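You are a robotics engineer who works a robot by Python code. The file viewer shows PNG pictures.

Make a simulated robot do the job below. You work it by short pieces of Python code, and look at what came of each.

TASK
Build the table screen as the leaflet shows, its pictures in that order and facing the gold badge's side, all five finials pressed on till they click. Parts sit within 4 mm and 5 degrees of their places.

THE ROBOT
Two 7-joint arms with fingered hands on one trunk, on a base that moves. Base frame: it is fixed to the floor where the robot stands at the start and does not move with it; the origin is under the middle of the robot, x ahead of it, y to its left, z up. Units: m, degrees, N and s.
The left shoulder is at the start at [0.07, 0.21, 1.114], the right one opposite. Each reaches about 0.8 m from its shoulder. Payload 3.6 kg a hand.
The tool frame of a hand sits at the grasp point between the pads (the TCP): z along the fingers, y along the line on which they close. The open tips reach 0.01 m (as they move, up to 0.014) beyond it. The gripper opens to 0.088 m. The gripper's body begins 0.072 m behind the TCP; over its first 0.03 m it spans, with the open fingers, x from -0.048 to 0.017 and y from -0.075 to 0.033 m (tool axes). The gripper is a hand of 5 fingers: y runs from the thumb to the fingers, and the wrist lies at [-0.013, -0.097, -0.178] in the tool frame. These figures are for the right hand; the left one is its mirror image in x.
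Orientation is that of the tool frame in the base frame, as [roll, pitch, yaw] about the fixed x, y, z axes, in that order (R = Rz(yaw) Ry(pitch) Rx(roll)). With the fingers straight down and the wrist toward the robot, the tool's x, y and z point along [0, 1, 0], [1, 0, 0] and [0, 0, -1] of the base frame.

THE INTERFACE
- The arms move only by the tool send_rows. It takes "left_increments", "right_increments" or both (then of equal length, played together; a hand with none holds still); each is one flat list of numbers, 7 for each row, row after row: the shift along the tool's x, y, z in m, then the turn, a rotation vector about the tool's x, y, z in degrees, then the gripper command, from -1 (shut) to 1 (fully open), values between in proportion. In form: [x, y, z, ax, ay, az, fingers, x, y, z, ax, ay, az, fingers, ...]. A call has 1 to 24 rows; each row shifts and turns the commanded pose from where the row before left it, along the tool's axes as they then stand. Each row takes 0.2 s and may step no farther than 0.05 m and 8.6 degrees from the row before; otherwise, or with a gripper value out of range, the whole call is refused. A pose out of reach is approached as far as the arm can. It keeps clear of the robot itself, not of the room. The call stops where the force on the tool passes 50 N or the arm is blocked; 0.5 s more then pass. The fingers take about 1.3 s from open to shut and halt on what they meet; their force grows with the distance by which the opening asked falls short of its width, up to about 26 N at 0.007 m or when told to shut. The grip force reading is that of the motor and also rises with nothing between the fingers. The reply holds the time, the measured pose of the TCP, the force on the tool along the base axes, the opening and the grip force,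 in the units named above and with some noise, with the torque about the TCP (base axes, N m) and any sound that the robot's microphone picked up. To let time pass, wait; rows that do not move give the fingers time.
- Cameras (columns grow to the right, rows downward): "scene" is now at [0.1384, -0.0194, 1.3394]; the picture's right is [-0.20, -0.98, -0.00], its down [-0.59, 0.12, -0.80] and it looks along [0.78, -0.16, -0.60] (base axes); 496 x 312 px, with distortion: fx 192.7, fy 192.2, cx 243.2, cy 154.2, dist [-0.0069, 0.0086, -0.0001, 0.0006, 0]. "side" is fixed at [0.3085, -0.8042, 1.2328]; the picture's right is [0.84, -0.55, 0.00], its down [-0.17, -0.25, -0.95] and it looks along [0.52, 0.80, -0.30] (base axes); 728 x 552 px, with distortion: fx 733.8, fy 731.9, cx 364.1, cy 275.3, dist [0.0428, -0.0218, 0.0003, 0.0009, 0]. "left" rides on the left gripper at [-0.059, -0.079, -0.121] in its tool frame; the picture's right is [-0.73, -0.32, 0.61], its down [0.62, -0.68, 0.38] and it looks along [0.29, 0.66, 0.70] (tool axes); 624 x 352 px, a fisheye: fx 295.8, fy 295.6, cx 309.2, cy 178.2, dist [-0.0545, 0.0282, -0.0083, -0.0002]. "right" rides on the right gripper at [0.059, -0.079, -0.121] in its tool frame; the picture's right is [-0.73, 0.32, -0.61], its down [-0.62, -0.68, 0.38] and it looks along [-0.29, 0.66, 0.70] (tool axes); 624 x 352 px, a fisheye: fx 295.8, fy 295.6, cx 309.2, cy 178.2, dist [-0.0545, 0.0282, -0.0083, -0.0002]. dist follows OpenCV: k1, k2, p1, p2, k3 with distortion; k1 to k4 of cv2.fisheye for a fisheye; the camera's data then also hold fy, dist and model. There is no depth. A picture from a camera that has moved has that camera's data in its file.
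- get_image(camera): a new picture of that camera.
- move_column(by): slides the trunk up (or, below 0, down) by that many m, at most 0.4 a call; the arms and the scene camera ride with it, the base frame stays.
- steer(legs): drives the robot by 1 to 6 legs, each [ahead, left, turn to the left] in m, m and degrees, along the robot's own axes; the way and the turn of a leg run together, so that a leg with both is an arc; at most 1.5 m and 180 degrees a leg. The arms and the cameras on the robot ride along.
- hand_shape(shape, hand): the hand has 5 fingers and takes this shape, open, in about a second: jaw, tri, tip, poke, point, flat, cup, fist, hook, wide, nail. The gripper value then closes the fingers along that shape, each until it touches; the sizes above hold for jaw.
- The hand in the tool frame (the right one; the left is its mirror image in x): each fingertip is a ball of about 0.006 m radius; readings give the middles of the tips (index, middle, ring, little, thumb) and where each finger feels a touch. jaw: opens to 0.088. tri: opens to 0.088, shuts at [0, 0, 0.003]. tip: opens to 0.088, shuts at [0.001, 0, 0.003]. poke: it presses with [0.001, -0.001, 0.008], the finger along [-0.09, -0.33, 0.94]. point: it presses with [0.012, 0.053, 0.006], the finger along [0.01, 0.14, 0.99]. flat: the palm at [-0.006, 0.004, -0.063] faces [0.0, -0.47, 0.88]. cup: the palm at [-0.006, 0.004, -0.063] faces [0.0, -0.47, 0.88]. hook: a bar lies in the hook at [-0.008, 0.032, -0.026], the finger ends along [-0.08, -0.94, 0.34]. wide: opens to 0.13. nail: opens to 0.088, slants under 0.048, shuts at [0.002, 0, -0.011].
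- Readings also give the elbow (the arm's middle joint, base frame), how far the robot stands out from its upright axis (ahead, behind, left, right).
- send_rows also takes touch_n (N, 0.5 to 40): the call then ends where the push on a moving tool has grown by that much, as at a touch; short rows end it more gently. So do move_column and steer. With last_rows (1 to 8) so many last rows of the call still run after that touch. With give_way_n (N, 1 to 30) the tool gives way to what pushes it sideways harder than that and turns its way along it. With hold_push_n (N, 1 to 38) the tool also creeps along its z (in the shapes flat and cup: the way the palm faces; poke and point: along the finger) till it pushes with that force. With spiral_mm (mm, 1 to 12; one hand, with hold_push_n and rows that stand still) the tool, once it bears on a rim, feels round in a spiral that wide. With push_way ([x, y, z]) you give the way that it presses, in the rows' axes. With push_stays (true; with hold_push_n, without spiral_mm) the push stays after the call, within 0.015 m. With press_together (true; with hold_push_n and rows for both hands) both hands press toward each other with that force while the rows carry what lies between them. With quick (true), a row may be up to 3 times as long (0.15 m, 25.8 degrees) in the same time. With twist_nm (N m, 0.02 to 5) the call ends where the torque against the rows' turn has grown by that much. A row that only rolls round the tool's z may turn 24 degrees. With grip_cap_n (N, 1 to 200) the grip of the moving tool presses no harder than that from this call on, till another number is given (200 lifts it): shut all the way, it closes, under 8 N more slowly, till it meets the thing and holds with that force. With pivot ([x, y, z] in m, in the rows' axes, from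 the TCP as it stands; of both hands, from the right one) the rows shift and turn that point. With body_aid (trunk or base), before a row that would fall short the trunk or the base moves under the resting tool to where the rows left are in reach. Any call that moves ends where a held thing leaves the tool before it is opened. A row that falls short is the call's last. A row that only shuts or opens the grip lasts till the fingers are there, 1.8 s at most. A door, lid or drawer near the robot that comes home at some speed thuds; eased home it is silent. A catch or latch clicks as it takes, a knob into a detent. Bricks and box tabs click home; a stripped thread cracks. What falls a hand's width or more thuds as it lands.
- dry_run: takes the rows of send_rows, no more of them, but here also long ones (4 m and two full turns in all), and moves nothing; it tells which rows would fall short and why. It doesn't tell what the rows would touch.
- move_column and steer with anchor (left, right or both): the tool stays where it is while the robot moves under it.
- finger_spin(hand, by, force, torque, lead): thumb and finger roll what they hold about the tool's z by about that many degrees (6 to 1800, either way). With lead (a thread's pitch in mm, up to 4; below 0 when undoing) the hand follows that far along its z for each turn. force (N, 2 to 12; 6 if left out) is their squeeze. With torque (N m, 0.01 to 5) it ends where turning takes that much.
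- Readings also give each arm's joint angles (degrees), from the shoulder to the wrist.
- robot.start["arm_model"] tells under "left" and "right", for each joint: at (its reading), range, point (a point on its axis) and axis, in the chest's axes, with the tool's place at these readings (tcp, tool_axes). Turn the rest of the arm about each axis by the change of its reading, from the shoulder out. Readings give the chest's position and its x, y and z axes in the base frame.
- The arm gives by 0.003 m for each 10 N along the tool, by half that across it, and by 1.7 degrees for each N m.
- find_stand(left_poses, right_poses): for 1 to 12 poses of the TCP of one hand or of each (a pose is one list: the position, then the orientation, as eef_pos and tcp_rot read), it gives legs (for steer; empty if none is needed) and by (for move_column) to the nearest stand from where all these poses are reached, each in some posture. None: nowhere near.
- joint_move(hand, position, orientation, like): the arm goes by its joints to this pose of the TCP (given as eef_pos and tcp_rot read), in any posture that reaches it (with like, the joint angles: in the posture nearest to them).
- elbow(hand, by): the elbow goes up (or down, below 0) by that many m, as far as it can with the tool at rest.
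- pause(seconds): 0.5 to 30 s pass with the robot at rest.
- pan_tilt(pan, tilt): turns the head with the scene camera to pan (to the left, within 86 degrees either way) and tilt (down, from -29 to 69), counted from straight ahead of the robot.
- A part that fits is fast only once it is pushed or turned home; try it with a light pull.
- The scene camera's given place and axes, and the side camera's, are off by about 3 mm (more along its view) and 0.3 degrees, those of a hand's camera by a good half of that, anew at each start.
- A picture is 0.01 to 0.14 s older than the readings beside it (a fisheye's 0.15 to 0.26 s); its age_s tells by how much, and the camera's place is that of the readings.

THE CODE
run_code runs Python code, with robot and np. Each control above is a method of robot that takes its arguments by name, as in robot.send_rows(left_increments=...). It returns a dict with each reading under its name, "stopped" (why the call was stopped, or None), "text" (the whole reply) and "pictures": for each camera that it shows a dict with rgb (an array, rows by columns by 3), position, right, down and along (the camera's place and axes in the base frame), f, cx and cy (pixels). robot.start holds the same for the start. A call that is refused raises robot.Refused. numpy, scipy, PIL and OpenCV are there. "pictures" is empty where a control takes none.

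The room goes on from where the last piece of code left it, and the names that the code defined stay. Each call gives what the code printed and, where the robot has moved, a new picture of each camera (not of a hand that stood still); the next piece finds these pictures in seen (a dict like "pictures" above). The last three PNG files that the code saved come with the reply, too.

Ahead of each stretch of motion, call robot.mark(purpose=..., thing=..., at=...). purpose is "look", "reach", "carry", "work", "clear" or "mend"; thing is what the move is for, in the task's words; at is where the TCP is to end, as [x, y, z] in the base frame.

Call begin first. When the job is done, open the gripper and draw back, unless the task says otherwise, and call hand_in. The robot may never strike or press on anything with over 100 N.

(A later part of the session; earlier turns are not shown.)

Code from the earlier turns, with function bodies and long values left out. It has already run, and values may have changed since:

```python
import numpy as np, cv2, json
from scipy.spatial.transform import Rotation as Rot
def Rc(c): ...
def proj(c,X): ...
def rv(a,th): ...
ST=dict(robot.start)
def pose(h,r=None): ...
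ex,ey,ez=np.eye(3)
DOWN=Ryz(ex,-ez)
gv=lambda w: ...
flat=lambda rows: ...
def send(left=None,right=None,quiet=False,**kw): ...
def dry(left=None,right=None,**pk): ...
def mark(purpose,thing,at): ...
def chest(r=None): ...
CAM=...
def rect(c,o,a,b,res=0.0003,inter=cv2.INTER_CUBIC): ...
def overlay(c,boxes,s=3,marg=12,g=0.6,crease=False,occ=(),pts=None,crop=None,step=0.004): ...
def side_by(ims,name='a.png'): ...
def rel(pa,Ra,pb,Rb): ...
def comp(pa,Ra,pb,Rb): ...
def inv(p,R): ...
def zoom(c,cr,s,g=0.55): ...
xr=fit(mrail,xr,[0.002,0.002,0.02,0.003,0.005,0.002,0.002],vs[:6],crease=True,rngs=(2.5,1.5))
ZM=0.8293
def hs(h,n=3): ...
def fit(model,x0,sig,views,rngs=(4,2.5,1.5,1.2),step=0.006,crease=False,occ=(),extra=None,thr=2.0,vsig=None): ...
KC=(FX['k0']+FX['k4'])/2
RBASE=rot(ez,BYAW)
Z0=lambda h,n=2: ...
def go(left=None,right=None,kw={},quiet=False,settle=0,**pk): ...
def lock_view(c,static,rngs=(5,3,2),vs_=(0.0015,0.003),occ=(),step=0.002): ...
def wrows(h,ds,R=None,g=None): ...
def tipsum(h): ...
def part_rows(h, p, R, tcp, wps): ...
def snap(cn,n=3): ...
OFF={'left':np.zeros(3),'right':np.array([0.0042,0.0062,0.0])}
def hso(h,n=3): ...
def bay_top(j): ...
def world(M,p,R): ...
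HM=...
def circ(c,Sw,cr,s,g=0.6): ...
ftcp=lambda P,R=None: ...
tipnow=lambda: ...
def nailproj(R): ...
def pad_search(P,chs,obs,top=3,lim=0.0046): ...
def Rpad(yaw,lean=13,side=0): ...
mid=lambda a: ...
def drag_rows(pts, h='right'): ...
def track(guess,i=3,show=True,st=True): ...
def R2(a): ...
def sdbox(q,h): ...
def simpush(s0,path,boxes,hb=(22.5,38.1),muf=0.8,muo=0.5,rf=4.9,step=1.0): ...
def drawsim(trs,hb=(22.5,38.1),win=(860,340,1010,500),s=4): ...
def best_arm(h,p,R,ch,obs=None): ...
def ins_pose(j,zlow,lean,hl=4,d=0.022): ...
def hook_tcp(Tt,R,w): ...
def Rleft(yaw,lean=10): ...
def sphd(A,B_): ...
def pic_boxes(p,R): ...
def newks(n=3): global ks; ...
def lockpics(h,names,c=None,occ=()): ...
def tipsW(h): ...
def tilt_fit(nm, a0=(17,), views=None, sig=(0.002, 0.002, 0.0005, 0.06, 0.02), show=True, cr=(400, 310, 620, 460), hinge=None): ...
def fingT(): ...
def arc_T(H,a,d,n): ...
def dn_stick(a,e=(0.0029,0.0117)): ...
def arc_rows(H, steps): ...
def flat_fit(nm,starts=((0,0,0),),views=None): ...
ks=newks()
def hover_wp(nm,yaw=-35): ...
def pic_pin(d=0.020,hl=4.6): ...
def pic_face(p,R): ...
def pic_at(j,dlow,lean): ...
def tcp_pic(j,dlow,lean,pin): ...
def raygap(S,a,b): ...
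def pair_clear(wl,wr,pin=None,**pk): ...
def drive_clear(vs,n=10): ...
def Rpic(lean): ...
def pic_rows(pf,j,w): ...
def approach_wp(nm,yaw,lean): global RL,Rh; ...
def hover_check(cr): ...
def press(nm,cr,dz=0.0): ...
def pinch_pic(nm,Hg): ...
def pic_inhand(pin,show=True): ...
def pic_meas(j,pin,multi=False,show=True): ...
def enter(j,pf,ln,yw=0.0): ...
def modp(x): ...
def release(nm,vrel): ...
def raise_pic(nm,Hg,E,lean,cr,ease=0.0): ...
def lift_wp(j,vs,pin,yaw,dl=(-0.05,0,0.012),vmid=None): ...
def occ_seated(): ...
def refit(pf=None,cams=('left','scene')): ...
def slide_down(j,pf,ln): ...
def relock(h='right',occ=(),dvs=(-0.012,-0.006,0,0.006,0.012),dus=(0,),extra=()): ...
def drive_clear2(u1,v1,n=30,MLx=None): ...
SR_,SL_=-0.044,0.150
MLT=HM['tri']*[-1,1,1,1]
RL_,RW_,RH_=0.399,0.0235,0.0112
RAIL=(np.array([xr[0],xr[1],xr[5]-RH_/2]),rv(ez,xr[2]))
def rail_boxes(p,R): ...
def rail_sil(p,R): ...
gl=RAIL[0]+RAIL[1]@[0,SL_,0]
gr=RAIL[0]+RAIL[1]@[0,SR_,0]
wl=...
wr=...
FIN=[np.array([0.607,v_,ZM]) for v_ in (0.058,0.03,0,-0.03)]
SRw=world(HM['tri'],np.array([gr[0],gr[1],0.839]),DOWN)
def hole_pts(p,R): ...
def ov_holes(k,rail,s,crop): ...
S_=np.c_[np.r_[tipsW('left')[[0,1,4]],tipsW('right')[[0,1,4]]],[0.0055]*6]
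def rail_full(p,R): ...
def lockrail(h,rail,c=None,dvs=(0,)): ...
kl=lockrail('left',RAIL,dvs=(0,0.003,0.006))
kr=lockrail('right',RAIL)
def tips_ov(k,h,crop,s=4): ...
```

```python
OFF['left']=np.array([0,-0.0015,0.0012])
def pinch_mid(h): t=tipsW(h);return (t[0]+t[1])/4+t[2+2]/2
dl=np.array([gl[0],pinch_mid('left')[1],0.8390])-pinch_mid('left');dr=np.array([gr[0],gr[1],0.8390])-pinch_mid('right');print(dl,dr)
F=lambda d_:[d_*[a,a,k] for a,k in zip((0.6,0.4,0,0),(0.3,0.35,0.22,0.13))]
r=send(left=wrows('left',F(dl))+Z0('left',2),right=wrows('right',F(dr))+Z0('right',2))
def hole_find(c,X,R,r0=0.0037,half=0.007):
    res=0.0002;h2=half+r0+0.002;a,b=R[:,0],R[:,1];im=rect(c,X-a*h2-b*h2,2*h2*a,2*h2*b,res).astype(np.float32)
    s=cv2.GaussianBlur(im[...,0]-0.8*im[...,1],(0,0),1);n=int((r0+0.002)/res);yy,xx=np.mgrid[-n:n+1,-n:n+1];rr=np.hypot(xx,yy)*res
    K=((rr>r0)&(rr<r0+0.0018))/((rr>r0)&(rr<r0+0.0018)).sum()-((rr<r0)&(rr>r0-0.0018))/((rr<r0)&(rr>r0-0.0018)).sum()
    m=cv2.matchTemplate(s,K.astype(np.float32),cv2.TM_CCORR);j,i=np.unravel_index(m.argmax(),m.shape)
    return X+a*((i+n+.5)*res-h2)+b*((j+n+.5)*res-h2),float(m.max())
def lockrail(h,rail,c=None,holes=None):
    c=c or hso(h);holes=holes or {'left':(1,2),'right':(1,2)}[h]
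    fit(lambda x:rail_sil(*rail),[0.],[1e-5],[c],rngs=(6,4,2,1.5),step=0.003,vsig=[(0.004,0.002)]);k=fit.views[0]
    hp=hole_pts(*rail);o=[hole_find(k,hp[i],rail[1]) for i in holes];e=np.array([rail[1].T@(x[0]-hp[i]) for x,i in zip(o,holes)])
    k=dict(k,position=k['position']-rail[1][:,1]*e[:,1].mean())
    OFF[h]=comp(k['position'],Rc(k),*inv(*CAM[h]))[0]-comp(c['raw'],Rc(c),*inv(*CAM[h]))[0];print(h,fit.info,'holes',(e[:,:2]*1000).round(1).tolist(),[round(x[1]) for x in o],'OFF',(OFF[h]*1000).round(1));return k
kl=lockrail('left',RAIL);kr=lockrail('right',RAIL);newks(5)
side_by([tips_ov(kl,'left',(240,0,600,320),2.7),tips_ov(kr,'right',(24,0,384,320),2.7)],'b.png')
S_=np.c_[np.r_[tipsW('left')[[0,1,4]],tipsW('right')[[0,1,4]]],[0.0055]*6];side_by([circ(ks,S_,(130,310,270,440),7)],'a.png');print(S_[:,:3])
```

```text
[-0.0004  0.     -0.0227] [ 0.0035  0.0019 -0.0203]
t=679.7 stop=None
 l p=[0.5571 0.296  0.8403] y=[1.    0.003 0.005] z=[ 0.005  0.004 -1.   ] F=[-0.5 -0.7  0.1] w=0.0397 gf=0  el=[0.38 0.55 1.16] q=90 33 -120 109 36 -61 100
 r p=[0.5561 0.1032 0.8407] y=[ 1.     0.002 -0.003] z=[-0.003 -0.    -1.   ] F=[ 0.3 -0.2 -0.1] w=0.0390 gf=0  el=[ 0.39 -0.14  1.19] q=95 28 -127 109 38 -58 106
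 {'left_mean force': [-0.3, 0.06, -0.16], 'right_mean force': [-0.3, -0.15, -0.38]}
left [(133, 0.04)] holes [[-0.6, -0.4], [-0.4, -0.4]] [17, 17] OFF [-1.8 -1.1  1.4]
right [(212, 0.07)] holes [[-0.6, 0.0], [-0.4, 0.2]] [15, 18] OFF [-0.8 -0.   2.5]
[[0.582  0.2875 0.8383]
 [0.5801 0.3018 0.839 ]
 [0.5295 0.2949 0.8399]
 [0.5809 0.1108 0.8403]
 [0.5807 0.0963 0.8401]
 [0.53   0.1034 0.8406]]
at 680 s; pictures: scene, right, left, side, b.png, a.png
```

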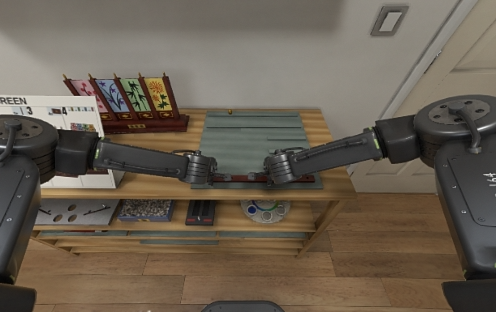

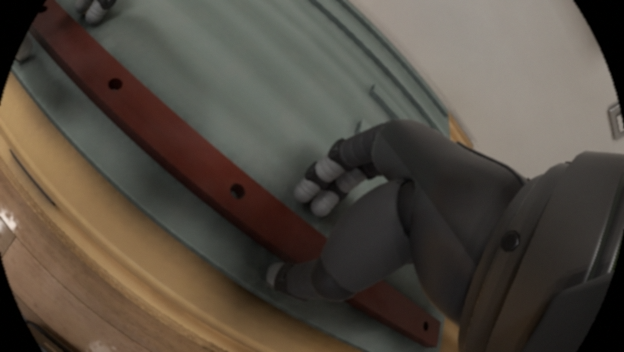

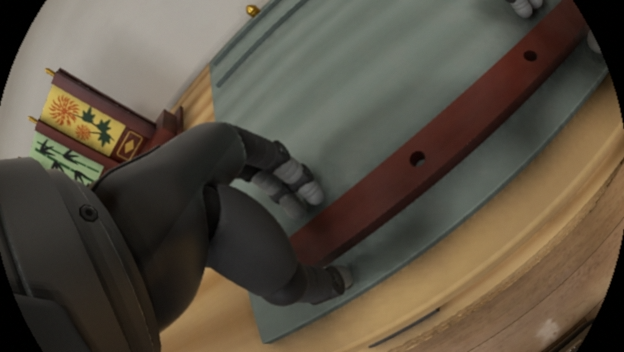

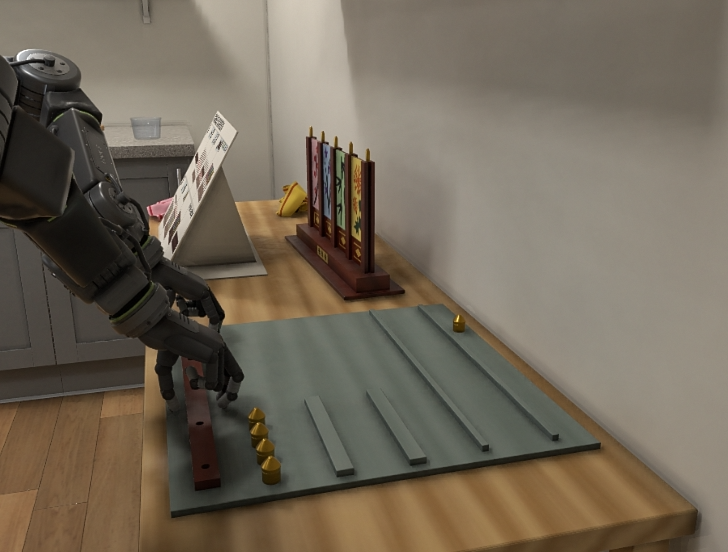

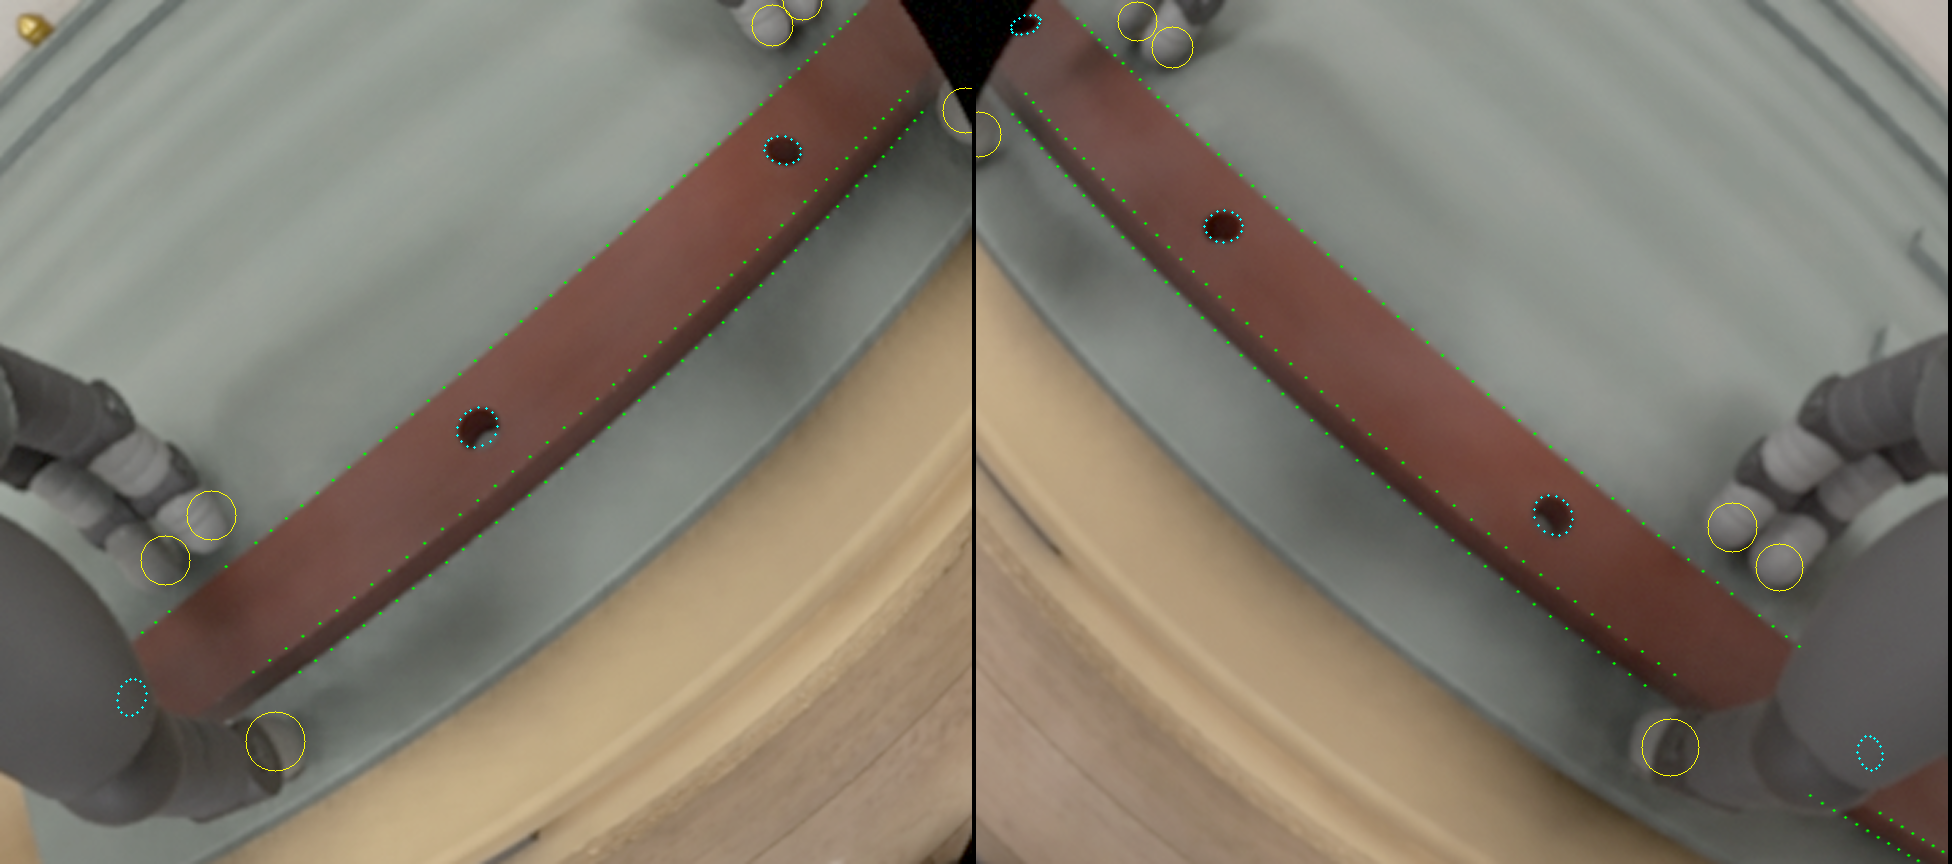

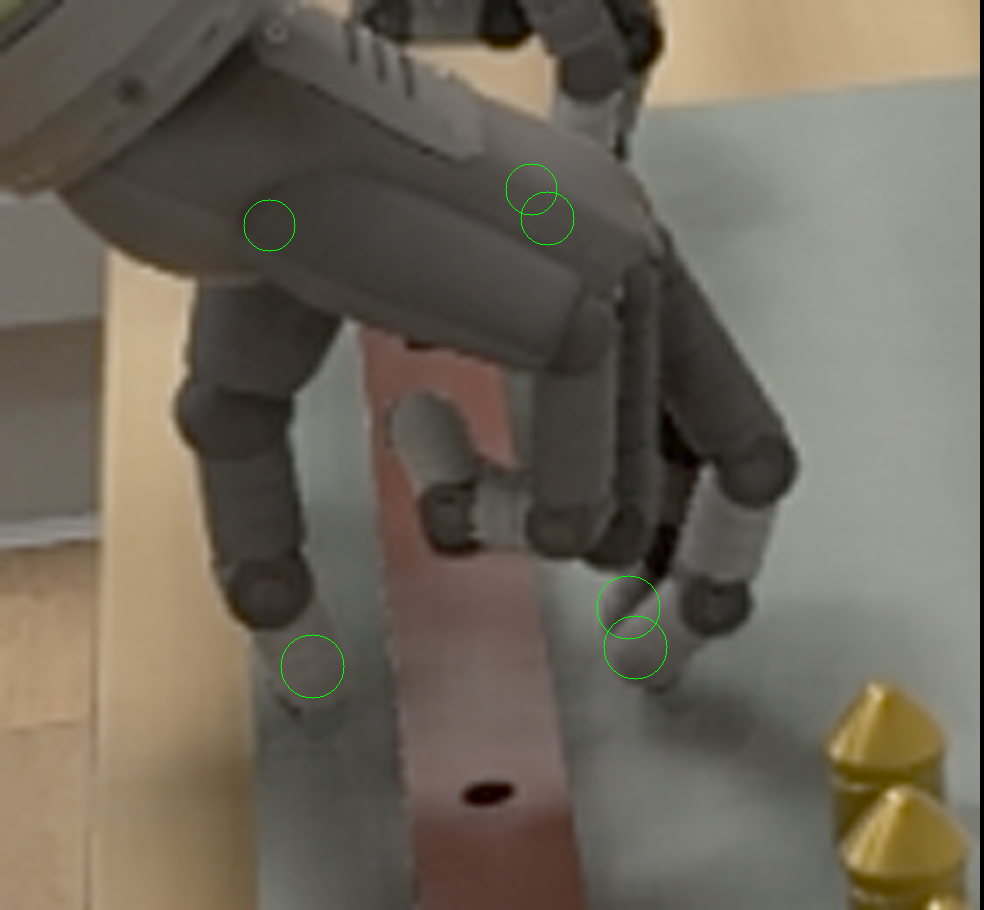

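```python
r=send(left=wrows('left',[[0,0,-0.0013],[0,0,-0.001]])+Z0('left',3),right=wrows('right',[[0,0,-0.002],[0,0,-0.0013]])+Z0('right',3))
kl=lockrail('left',RAIL);kr=lockrail('right',RAIL);print(pinch_mid('left'),pinch_mid('right'));print([ (k,ST[k]) for k in ST if 'touch' in k])
```

```text
t=680.9 stop=None
 l p=[0.5564 0.2957 0.8376] y=[1.    0.003 0.005] z=[ 0.005  0.002 -1.   ] F=[ 0.4 -0.9  1.5] w=0.0399 gf=0 x---x el=[0.38 0.55 1.16] q=90 33 -120 109 36 -61 100
 r p=[0.559  0.1034 0.8381] y=[ 1.     0.002 -0.002] z=[-0.002 -0.    -1.   ] F=[-0.   0.1  1.6] w=0.0389 gf=0 -x--- el=[ 0.39 -0.15  1.17] q=92 30 -124 108 38 -60 104
 {'left_mean force': [0.04, -0.19, 1.45], 'right_mean force': [-0.35, 0.18, 0.49]}
left [(129, 0.04)] holes [[-0.6, -0.4], [-0.4, -0.4]] [17, 17] OFF [-1.1 -0.7  2.9]
right [(195, 0.07)] holes [[-0.6, 5.6], [-0.6, 5.6]] [16, 19] OFF [-2.8 -0.   1.8]
[0.5553 0.2949 0.838 ] [0.5564 0.1036 0.8371]
[('right_touch', [None, [-0.011, 0.0256, 0.0101], None, None, None]), ('left_touch', [[-0.0104, 0.0273, 0.0101], None, None, None, [-0.0028, -0.03, 0.0101]])]
at 681 s; pictures: scene, right, side
```

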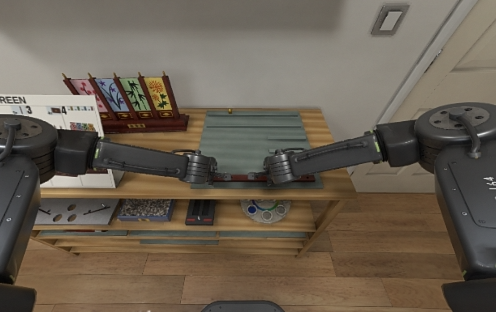

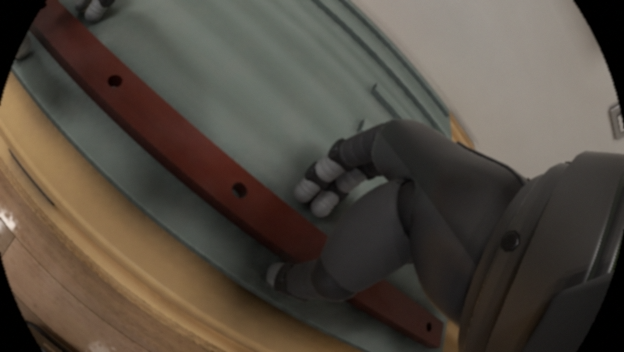

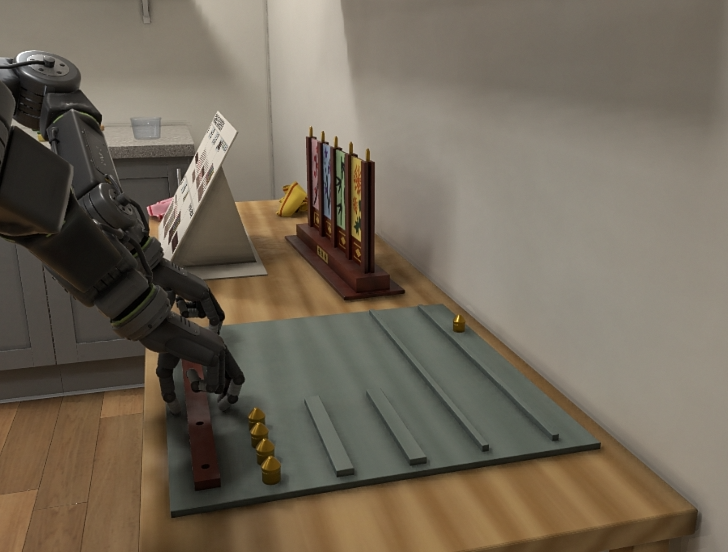

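```python
r=send(left=[[0,0,0,0,0,0,-1]],right=[[0,0,0,0,0,0,-1]],grip_cap_n=12);tipsum('left');tipsum('right');print(ST['left_touch'],ST['right_touch'])
mark('carry','top rail',(bay_top(2)+[0,0,0.008]))
U=[[0,0,0.003],[0,0,0.007],[0,0,0.01]]
r=send(left=wrows('left',U)+Z0('left',2),right=wrows('right',U)+Z0('right',2));tipsum('left');tipsum('right');print(ST['left_touch'],ST['right_touch'])
side_by([zoom(newks(5),(130,310,270,500),5,0.6),zoom(hs('right'),(200,120,450,352),3,0.6),zoom(hs('left'),(200,120,420,352),3,0.6)],'a.png')
```

```text
t=681.9 stop=None
 l p=[0.5555 0.2971 0.8377] y=[1.    0.003 0.003] z=[ 0.003  0.002 -1.   ] F=[-1.1 -0.5  3.1] w=0.0213 gf=0 x---x el=[0.38 0.55 1.16] q=90 33 -120 109 36 -61 100
 r p=[0.5586 0.1034 0.8386] y=[ 1.     0.002 -0.003] z=[-0.003 -0.    -1.   ] F=[-0.8  0.4  2.9] w=0.0174 gf=5 xx--x el=[ 0.39 -0.15  1.17] q=93 30 -124 108 38 -60 104
 {'left_mean force': [-0.47, 0.28, 2.19], 'right_mean force': [-0.34, 0.22, 1.31]}
681.9 idx [-6.5 14.5  3.9] mid [ 7.3 14.8  3.4] th [ -0.4 -20.8   3. ] w 21.3 gf 0.0
681.9 idx [ 6.8 14.6  4.2] mid [-6.6 15.4  3.9] th [ -0.2 -19.2   2.5] w 17.4 gf 5.2
[[-0.0083, 0.0084, 0.0042], None, None, None, [-0.0028, -0.0213, 0.0099]] [[0.0071, 0.0089, 0.004], [-0.0077, 0.0107, 0.0042], None, None, [0.0014, -0.0183, 0.007]]
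t=683.4 stop=None
 l p=[0.5563 0.2972 0.8561] y=[1.    0.003 0.005] z=[ 0.005  0.002 -1.   ] F=[-0.8 -1.7 -0.2] w=0.0169 gf=12 xx--x el=[0.37 0.55 1.17] q=92 34 -120 111 38 -62 100
 r p=[0.5576 0.1023 0.8582] y=[ 1.     0.003 -0.003] z=[-0.003  0.002 -1.   ] F=[-0.   2.7 -0.5] w=0.0181 gf=12 xx--x el=[ 0.39 -0.15  1.19] q=95 31 -123 110 40 -61 102
 {'left_mean force': [-0.95, -2.31, 0.03], 'right_mean force': [0.64, 2.16, -0.7]}
683.4 idx [-7.1 12.5  4.1] mid [ 7.9 12.7  3.3] th [ -0.4 -18.2   3.2] w 16.9 gf 12.2
683.4 idx [ 7.2 14.   3.5] mid [-6.8 14.5  2.4] th [ -0.1 -17.2   3.1] w 18.1 gf 11.9
[[-0.0078, 0.0105, 0.0036], [0.0081, 0.0088, 0.0026], None, None, [-0.0001, -0.0138, 0.0026]] [[0.0073, 0.0111, 0.0031], [-0.0074, 0.0114, 0.0031], None, None, [0.0006, -0.0131, 0.0029]]
at 683 s; pictures: scene, right, left, side
```

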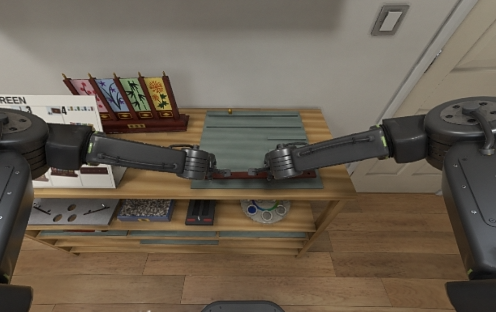

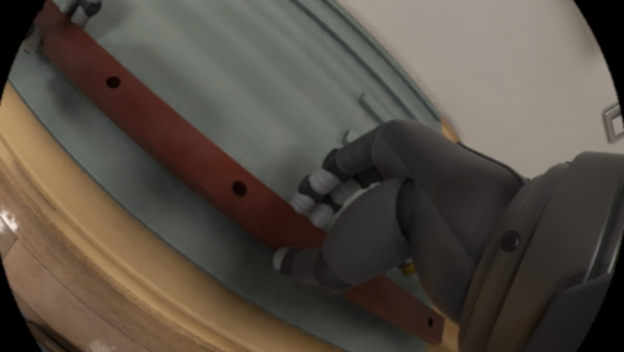

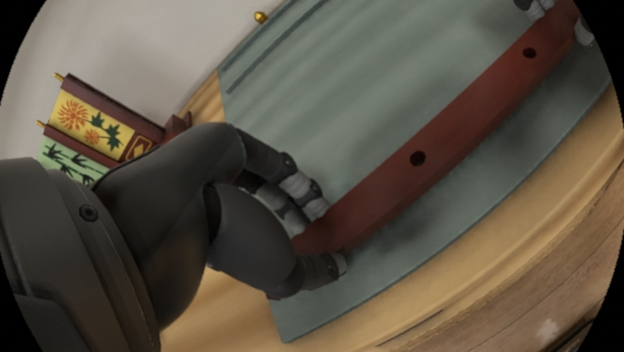

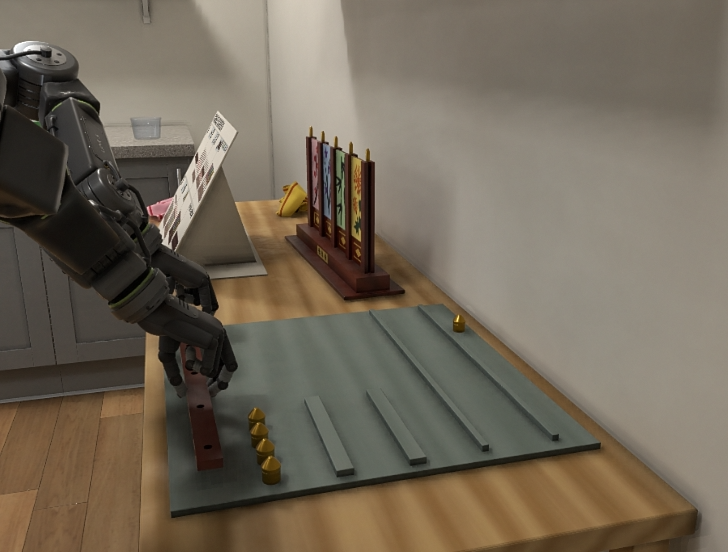

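```python
def rail_fit(g,views,static=(),vs_=(0.002,0.002),sig=(0.003,0.003,0.003,0.02,0.06,0.02),rngs=(6,4,2,1.5),occ=()):
    P_=lambda x:(g[0]+g[1]@x[:3],g[1]@Rot.from_rotvec(x[3:]).as_matrix());static=list(static)
    x=fit(lambda x:rail_sil(*P_(x))+static,np.zeros(6),sig,views,rngs=rngs,step=0.004,occ=occ,vsig=[(0.00005,0.00003) if c['name']=='side' else vs_ if c['name']!='scene' else (0.004,0.004) for c in views])
    rl=P_(x);fv=list(fit.views);print('score %.0f'%fit.score,fit.info,'sd',(fit.sd[:3]*1000).round(1),np.degrees(fit.sd[3:]).round(1));inh={}
    for i,(c,k) in enumerate(zip(views,fv)):
        h=c['name']
        if h in OFF:
            hp=hole_pts(*rl);o=[hole_find(k,hp[j],rl[1]) for j in (1,2)];e=np.array([rl[1].T@(q[0]-hp[j]) for q,j in zip(o,(1,2))])
            r2=(rl[0]+rl[1][:,1]*e[:,1].mean(),rl[1]);tp=comp(k['position'],Rc(k),*inv(*CAM[h]));inh[h]=rel(*tp,*r2)
            o_=tp[0]-comp(c['raw'],Rc(c),*inv(*CAM[h]))[0]
            tips=np.array(ST[h+'_fingertips'])[[0,1,4]]@tp[1].T+tp[0]
            print(h,'holes',(e[:,:2]*1000).round(1).tolist(),'off',(o_*1000).round(1),'tips in rail frame',((tips-r2[0])@rl[1]*1000).round(1).tolist());inh[h+'_off']=o_;inh[h+'_dv']=e[:,1].mean()
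    rail_fit.views=fv;return rl,inh
g=(RAIL[0]+[0,0,0.0195],RAIL[1])
rl,inh=rail_fit(g,[hso('right'),hso('left'),newks()]);print(rl[0],Rot.from_matrix(rl[1]).as_rotvec(degrees=True))
fv=rail_fit.views
side_by([ov_holes(fv[2],rl,5,(130,310,270,500)),ov_holes(fv[0],rl,2.6,(60,40,450,352))],'c.png')
```

```text
score 255 [(140, 0.1), (93, 0.06), (190, 0.26)] sd [0.1 1.4 0.8] [0.1 0.8 0. ]
right holes [[-0.0, 0.6], [-0.0, -0.2]] off [-2.  -0.3  1.4] tips in rail frame [[13.5, -34.9, 1.8], [13.9, -48.9, 2.7], [-17.8, -42.0, 3.3]]
left holes [[-0.2, 2.0], [-0.0, 1.8]] off [-0.8 -0.7  2.7] tips in rail frame [[13.5, 143.6, 2.4], [13.9, 158.6, 3.4], [-17.1, 150.5, 4.3]]
[0.5559 0.1438 0.8534] [-0.6044 -2.0161  0.5305]
at 683 s; pictures: c.png
```

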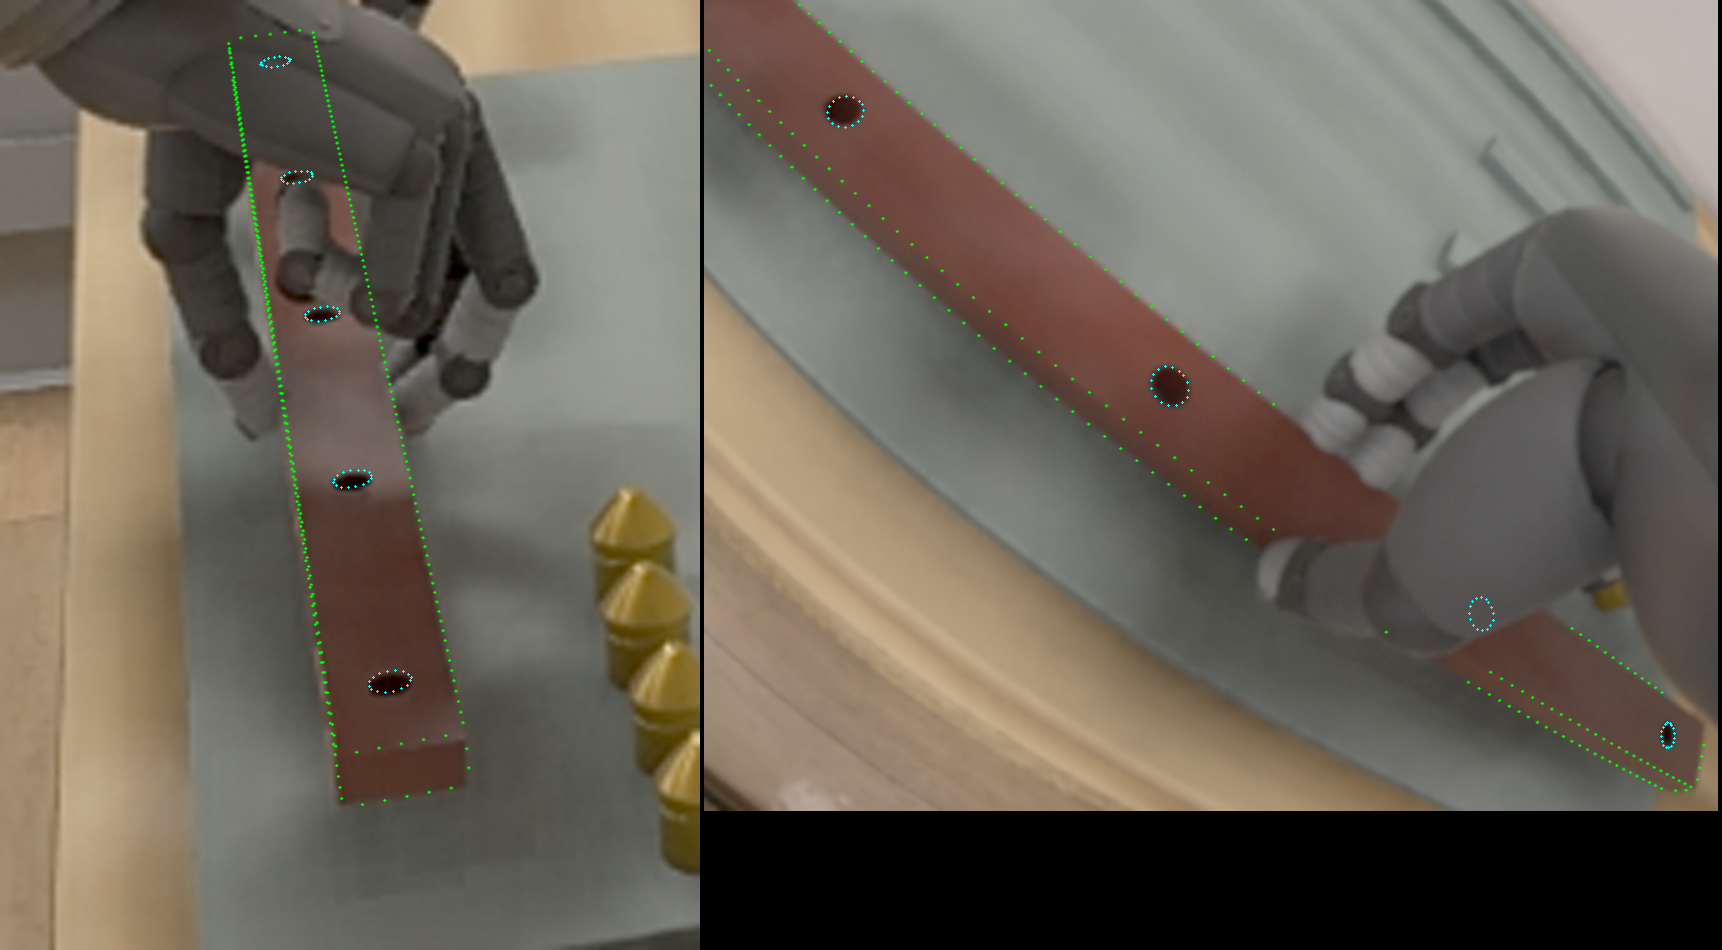

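```python
c0r,c0l=hs('right',4),hs('left',4);inh0=inh
U=[[0.002,0,0.004],[0.004,0,0.006],[0.004,0,0.005]]
r=send(left=wrows('left',np.array(U)+[0,-0.0002,0])+Z0('left',3),right=wrows('right',np.array(U)+[0,0.0002,0])+Z0('right',3));tipsum('left');tipsum('right');print(ST['left_touch'],ST['right_touch'])
rl,inh=rail_fit((rl[0]+np.sum(U,0),rl[1]),[hso('right',4),hso('left',4),newks()]);print(rl[0],Rot.from_matrix(rl[1]).as_rotvec(degrees=True))
def holepx(c,h,inh_):
    p,R=comp(*c['tcp'],*inh_[h]) if 'raw' not in c else comp(c['tcp'][0]+c['position']-c['raw'],c['tcp'][1],*inh_[h])
    return np.array([(R.T@(hole_find(c,X,R)[0]-X))[:2]*1000 for X in hole_pts(p,R)[1:3]]).round(2).tolist()
for h,c0 in (('right',c0r),('left',c0l)): print(h,holepx(c0,h,inh0),holepx(hs(h,4),h,inh0))
```

```text
t=684.7 stop=None
 l p=[0.5664 0.297  0.8703] y=[1.    0.003 0.005] z=[ 0.005  0.002 -1.   ] F=[-0.7 -2.5 -0.5] w=0.0169 gf=12 xx--x el=[0.38 0.56 1.19] q=94 34 -119 110 41 -62 97
 r p=[0.5682 0.104  0.8724] y=[ 1.     0.003 -0.003] z=[-0.003  0.002 -1.   ] F=[ 0.2  1.6 -0.5] w=0.0180 gf=12 xx--x el=[ 0.39 -0.15  1.19] q=96 31 -122 109 43 -60 100
 {'left_mean force': [-0.06, -1.61, -0.61], 'right_mean force': [0.54, 1.93, -0.54]}
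684.7 idx [-7.1 12.5  4.1] mid [ 7.9 12.7  3.3] th [ -0.1 -17.5   2. ] w 16.9 gf 12.1
684.7 idx [ 7.2 14.   3.5] mid [-6.8 14.5  2.4] th [ -0.1 -17.2   3.1] w 18.0 gf 12.3
[[-0.007, 0.0103, 0.0037], [0.0079, 0.0095, 0.0035], None, None, [-0.0008, -0.0138, 0.003]] [[0.007, 0.0106, 0.003], [-0.0061, 0.0114, 0.0029], None, None, [0.0003, -0.0124, 0.0027]]
score 279 [(139, 0.07), (92, 0.05), (183, 0.29)] sd [0.1 1.4 0.9] [0.1 0.8 0. ]
right holes [[-0.0, 1.6], [0.0, 0.6]] off [-2.6  0.2  1.8] tips in rail frame [[13.4, -35.0, 1.7], [13.8, -49.0, 2.6], [-17.8, -41.9, 4.0]]
left holes [[0.0, 0.6], [0.2, -0.0]] off [-1.8 -0.7  3.6] tips in rail frame [[13.4, 143.6, 2.4], [13.8, 158.6, 3.4], [-16.4, 150.9, 6.2]]
[0.5658 0.1451 0.8679] [-0.4912 -3.308   0.7576]
Traceback (most recent call last):
  File "code330", line 8, in <module>
    for h,c0 in (('right',c0r),('left',c0l)): print(h,holepx(c0,h,inh0),holepx(hs(h,4),h,inh0))
                                                      ~~~~~~^^^^^^^^^^^
  File "code330", line 6, in holepx
    p,R=comp(*c['tcp'],*inh_[h]) if 'raw' not in c else comp(c['tcp'][0]+c['position']-c['raw'],c['tcp'][1],*inh_[h])
                                                             ~~~~~~~~~~~~~~~~~~~~~~~~~^~~~~~~~~
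TypeError: unsupported operand type(s) for -: 'float' and 'dict'
at 685 s; pictures: scene, right, left, side
```

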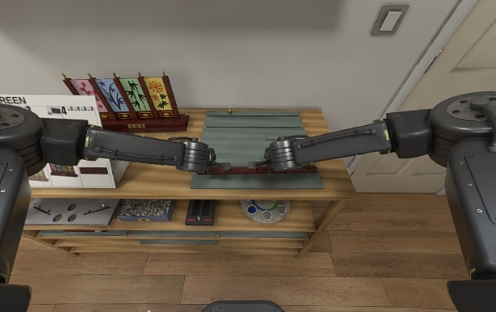

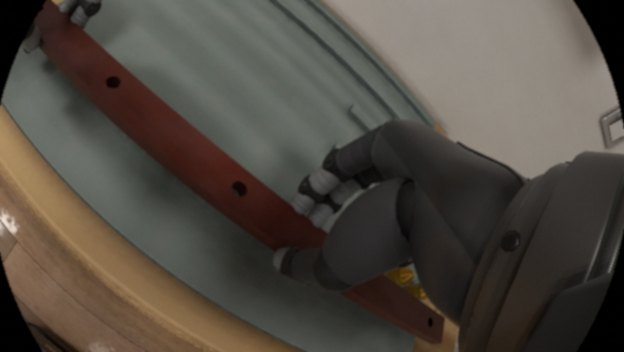

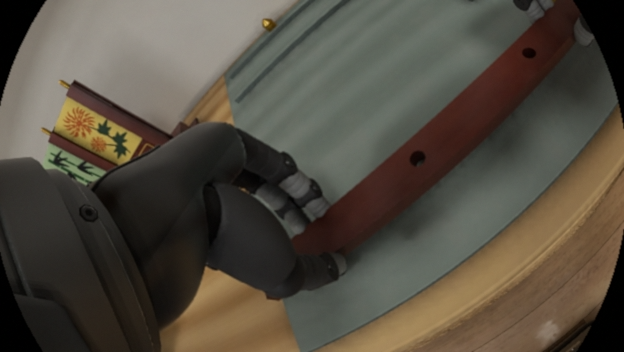

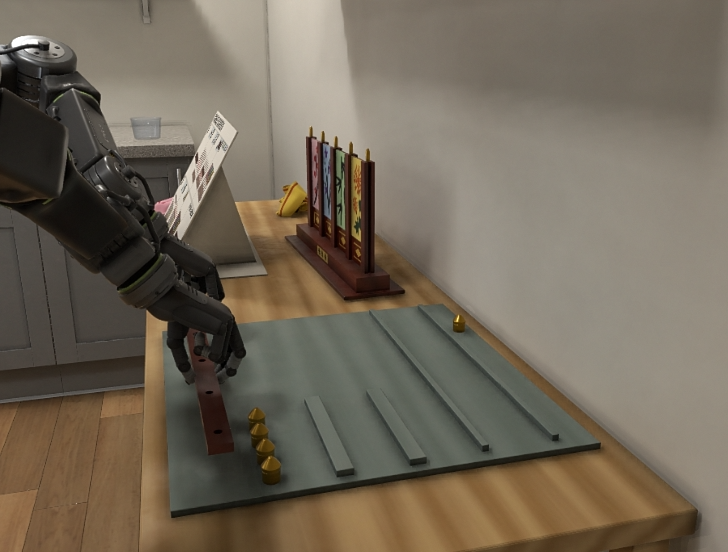

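```python
def shift_px(a,b,box):
    x0,y0,x1,y1=box;A=a['rgb'][y0:y1,x0:x1].astype(np.float32);B_=b['rgb'][y0:y1,x0:x1].astype(np.float32)
    f=lambda I:cv2.GaussianBlur((I[...,0]-I[...,1])/(I.sum(2)+30),(0,0),0.8);A,B_=f(A),f(B_)
    W=np.eye(2,3,dtype=np.float32)
    try:cc,W=cv2.findTransformECC(A,B_,W,cv2.MOTION_TRANSLATION,(3,100,1e-5),None,1);return W[:,2].round(2).tolist()
    except Exception as e:return None
c1r,c1l=hs('right',4),hs('left',4)
def slip(c0r,c0l,c1r,c1l): print('right',[shift_px(c0r,c1r,b_) for b_ in ((215,165,265,215),(90,60,140,105))],'left',[shift_px(c0l,c1l,b_) for b_ in ((393,135,443,185),(505,30,555,75))])
slip(c0r,c0l,c1r,c1l)
side_by([zoom(c0l,(270,170,400,300),6,0.6),zoom(c1l,(270,170,400,300),6,0.6)],'a.png')
side_by([zoom(c0r,(230,170,360,300),6,0.6),zoom(c1r,(230,170,360,300),6,0.6)],'b.png')
side_by([zoom(newks(8),(160,320,260,470),8,0.6)],'c.png')
```

```text
right [[0.20999999344348907, 0.36000001430511475], [-0.4699999988079071, -0.30000001192092896]] left [[-0.46000000834465027, 0.03999999910593033], [-0.25999999046325684, -0.10999999940395355]]
at 685 s; pictures: a.png, b.png, c.png
```

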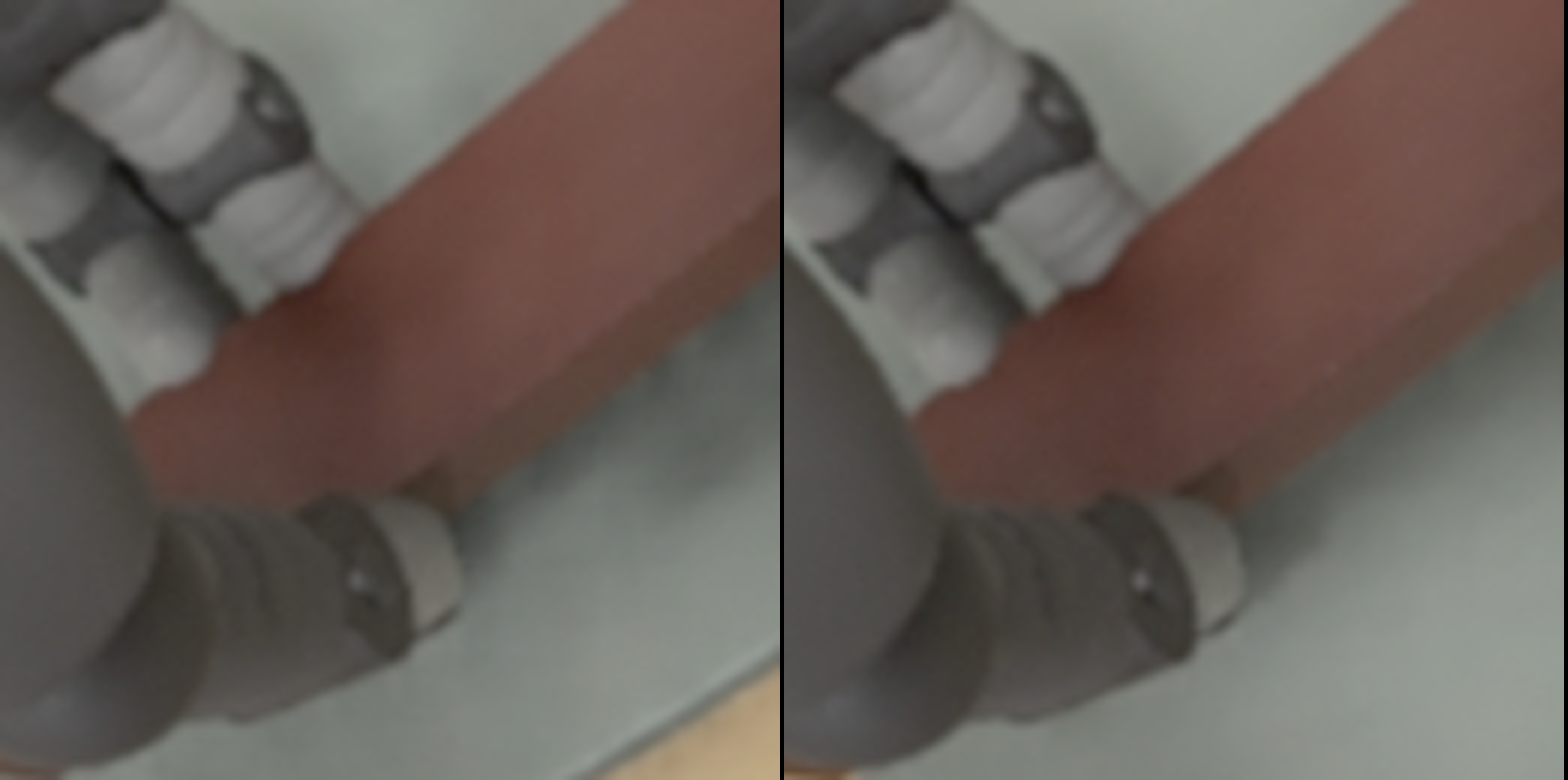

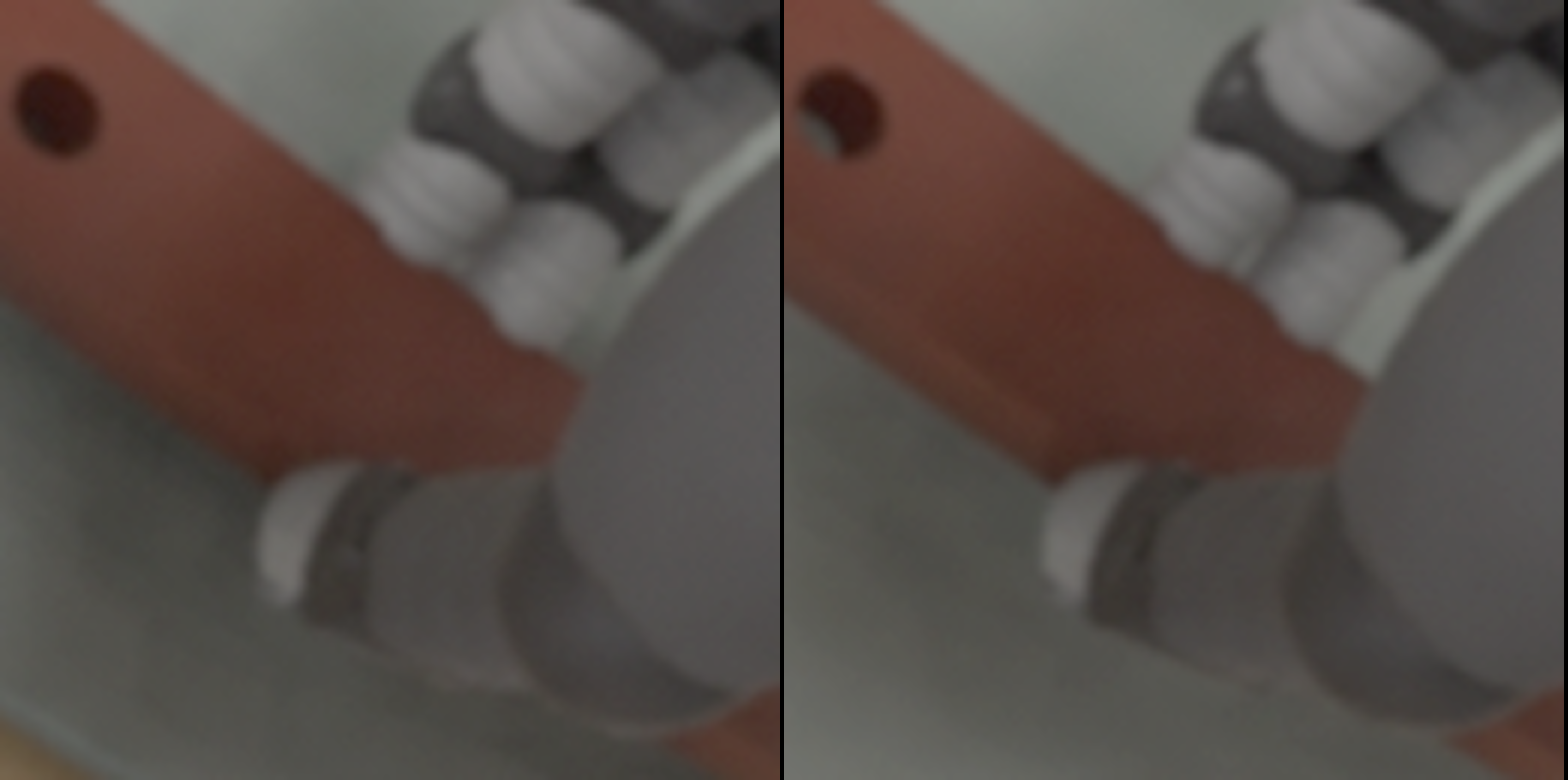

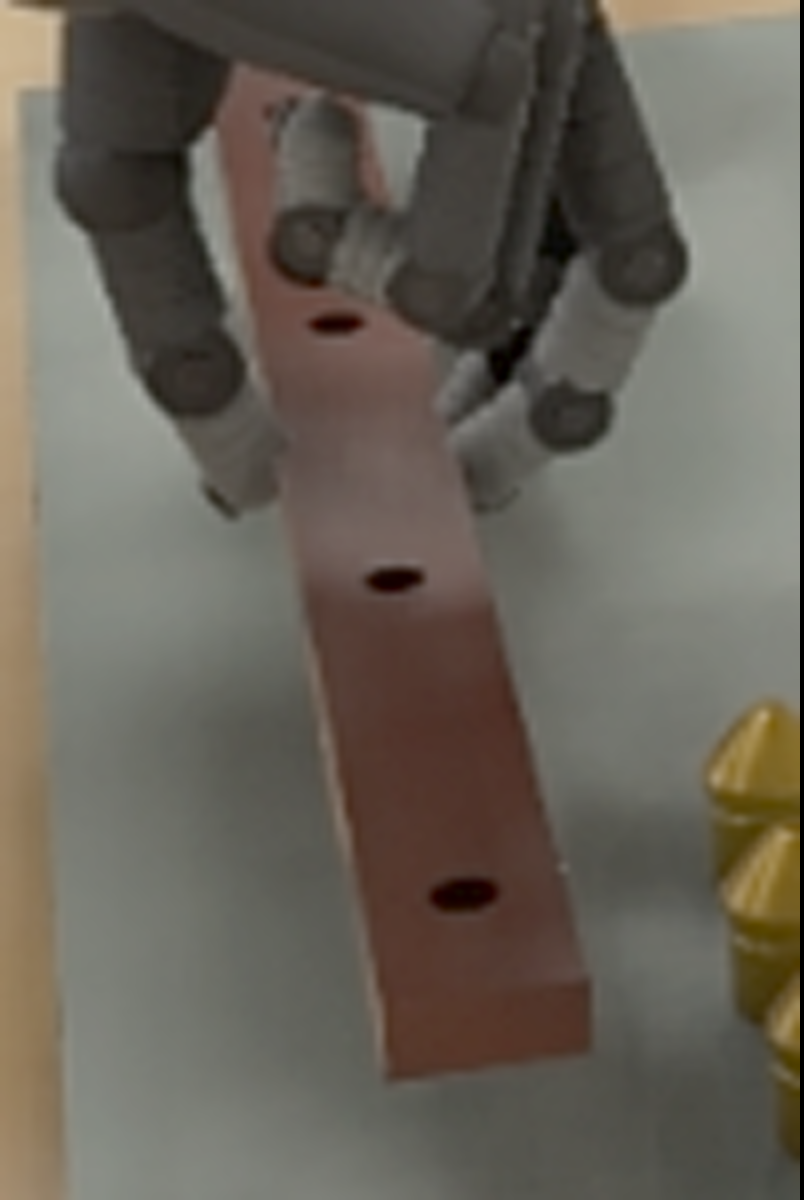

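```python
def tcpT(h): p,R=pose(h);return p+OFF[h],R
def both_rows(p,R,wps): return {h:part_rows(h,p,R,tcpT(h),wps) for h in ('left','right')}
def smooth(p,p1,R,R1,ks_,ku=None):
    r_=Rot.from_matrix(R1@R.T).as_rotvec();ku=ks_ if ku is None else ku
    return [(p+(p1-p)*[b,b,a],Rot.from_rotvec(r_*a).as_matrix()@R,1) for a,b in zip(ks_,ku)]
OFF['left']=np.array([-0.0015,-0.0007,0.003]);OFF['right']=np.array([-0.002,0,0.0016])
R0=rv(ez,np.radians(0.7))@rv(ex,np.radians(-0.5));p0=rl[0]
VS=0.714;c0=chest()[0];p1=np.array([KC[0]-0.004-0.239+c0[0],KC[1]-VS+c0[1],1.122]);R1=RBASE
ks_=np.cumsum([0.03,0.07,0.10,0.115,0.12,0.12,0.115,0.11,0.09,0.07,0.04,0.02]);print(ks_[-1],p0,p1)
rw=both_rows(p0,R0,smooth(p0,p1,R0,R1,ks_))
print(robot.dry_run(left_increments=flat(rw['left']),right_increments=flat(rw['right']))['text'][:200])
r=send(left=rw['left']+Z0('left',2),right=rw['right']+Z0('right',2));tipsum('left');tipsum('right');print(ST['left_touch'],ST['right_touch'])
c1r,c1l=hs('right',4),hs('left',4);slip(c0r,c0l,c1r,c1l)
side_by([zoom(c1l,(270,170,400,300),6,0.6),zoom(c1r,(230,170,360,300),6,0.6)],'a.png')
drive_clear2(0.239,VS)
```

```text
1.0 [0.5658 0.1451 0.8679] [0.6597 0.1403 1.122 ]
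every row is in reach
left fingertips at the last pose, as now bent (base frame): [[0.722, 0.073, 1.123], [0.726, 0.087, 1.124], [0.712, 0.104, 1.182], [0.715, 0.113, 1.187], [0.694, 0.087, 1.125]]
ri
t=687.8 stop=None
 l p=[0.6548 0.292  1.1276] y=[0.999 0.045 0.003] z=[ 0.003  0.007 -1.   ] F=[-0.2  1.4  0.1] w=0.0170 gf=13 xx--x el=[0.36 0.52 1.31] q=118 28 -107 88 81 -70 64
 r p=[0.6633 0.0993 1.1274] y=[ 0.999  0.042 -0.   ] z=[-0.001  0.012 -1.   ] F=[-0.1  0.4 -0.5] w=0.0177 gf=12 xx--x el=[ 0.37 -0.14  1.3 ] q=118 28 -108 85 84 -66 58
 {'left_mean force': [0.52, 0.24, 0.06], 'right_mean force': [-0.29, -0.47, -0.12]}
687.8 idx [-7.1 12.5  4.1] mid [ 7.9 12.7  3.3] th [  1.5 -18.    1.7] w 17.0 gf 12.8
687.8 idx [ 7.2 14.   3.5] mid [-6.8 14.5  2.4] th [ -0.1 -17.2   3.1] w 17.7 gf 12.0
[[-0.0067, 0.0096, 0.0021], [0.0082, 0.0099, 0.0025], None, None, [0.0, -0.0141, 0.0016]] [[0.0076, 0.0109, 0.0031], [-0.0065, 0.0113, 0.0027], None, None, [0.0002, -0.0135, 0.003]]
right [[0.47999998927116394, 0.3700000047683716], [2.490000009536743, 0.46000000834465027]] left [[-0.9900000095367432, 1.340000033378601], [-9.670000076293945, 11.649999618530273]]
drive (np.float64(0.03571638245450387), 'shelf')
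at 688 s; pictures: scene, right, left, side, a.png
```

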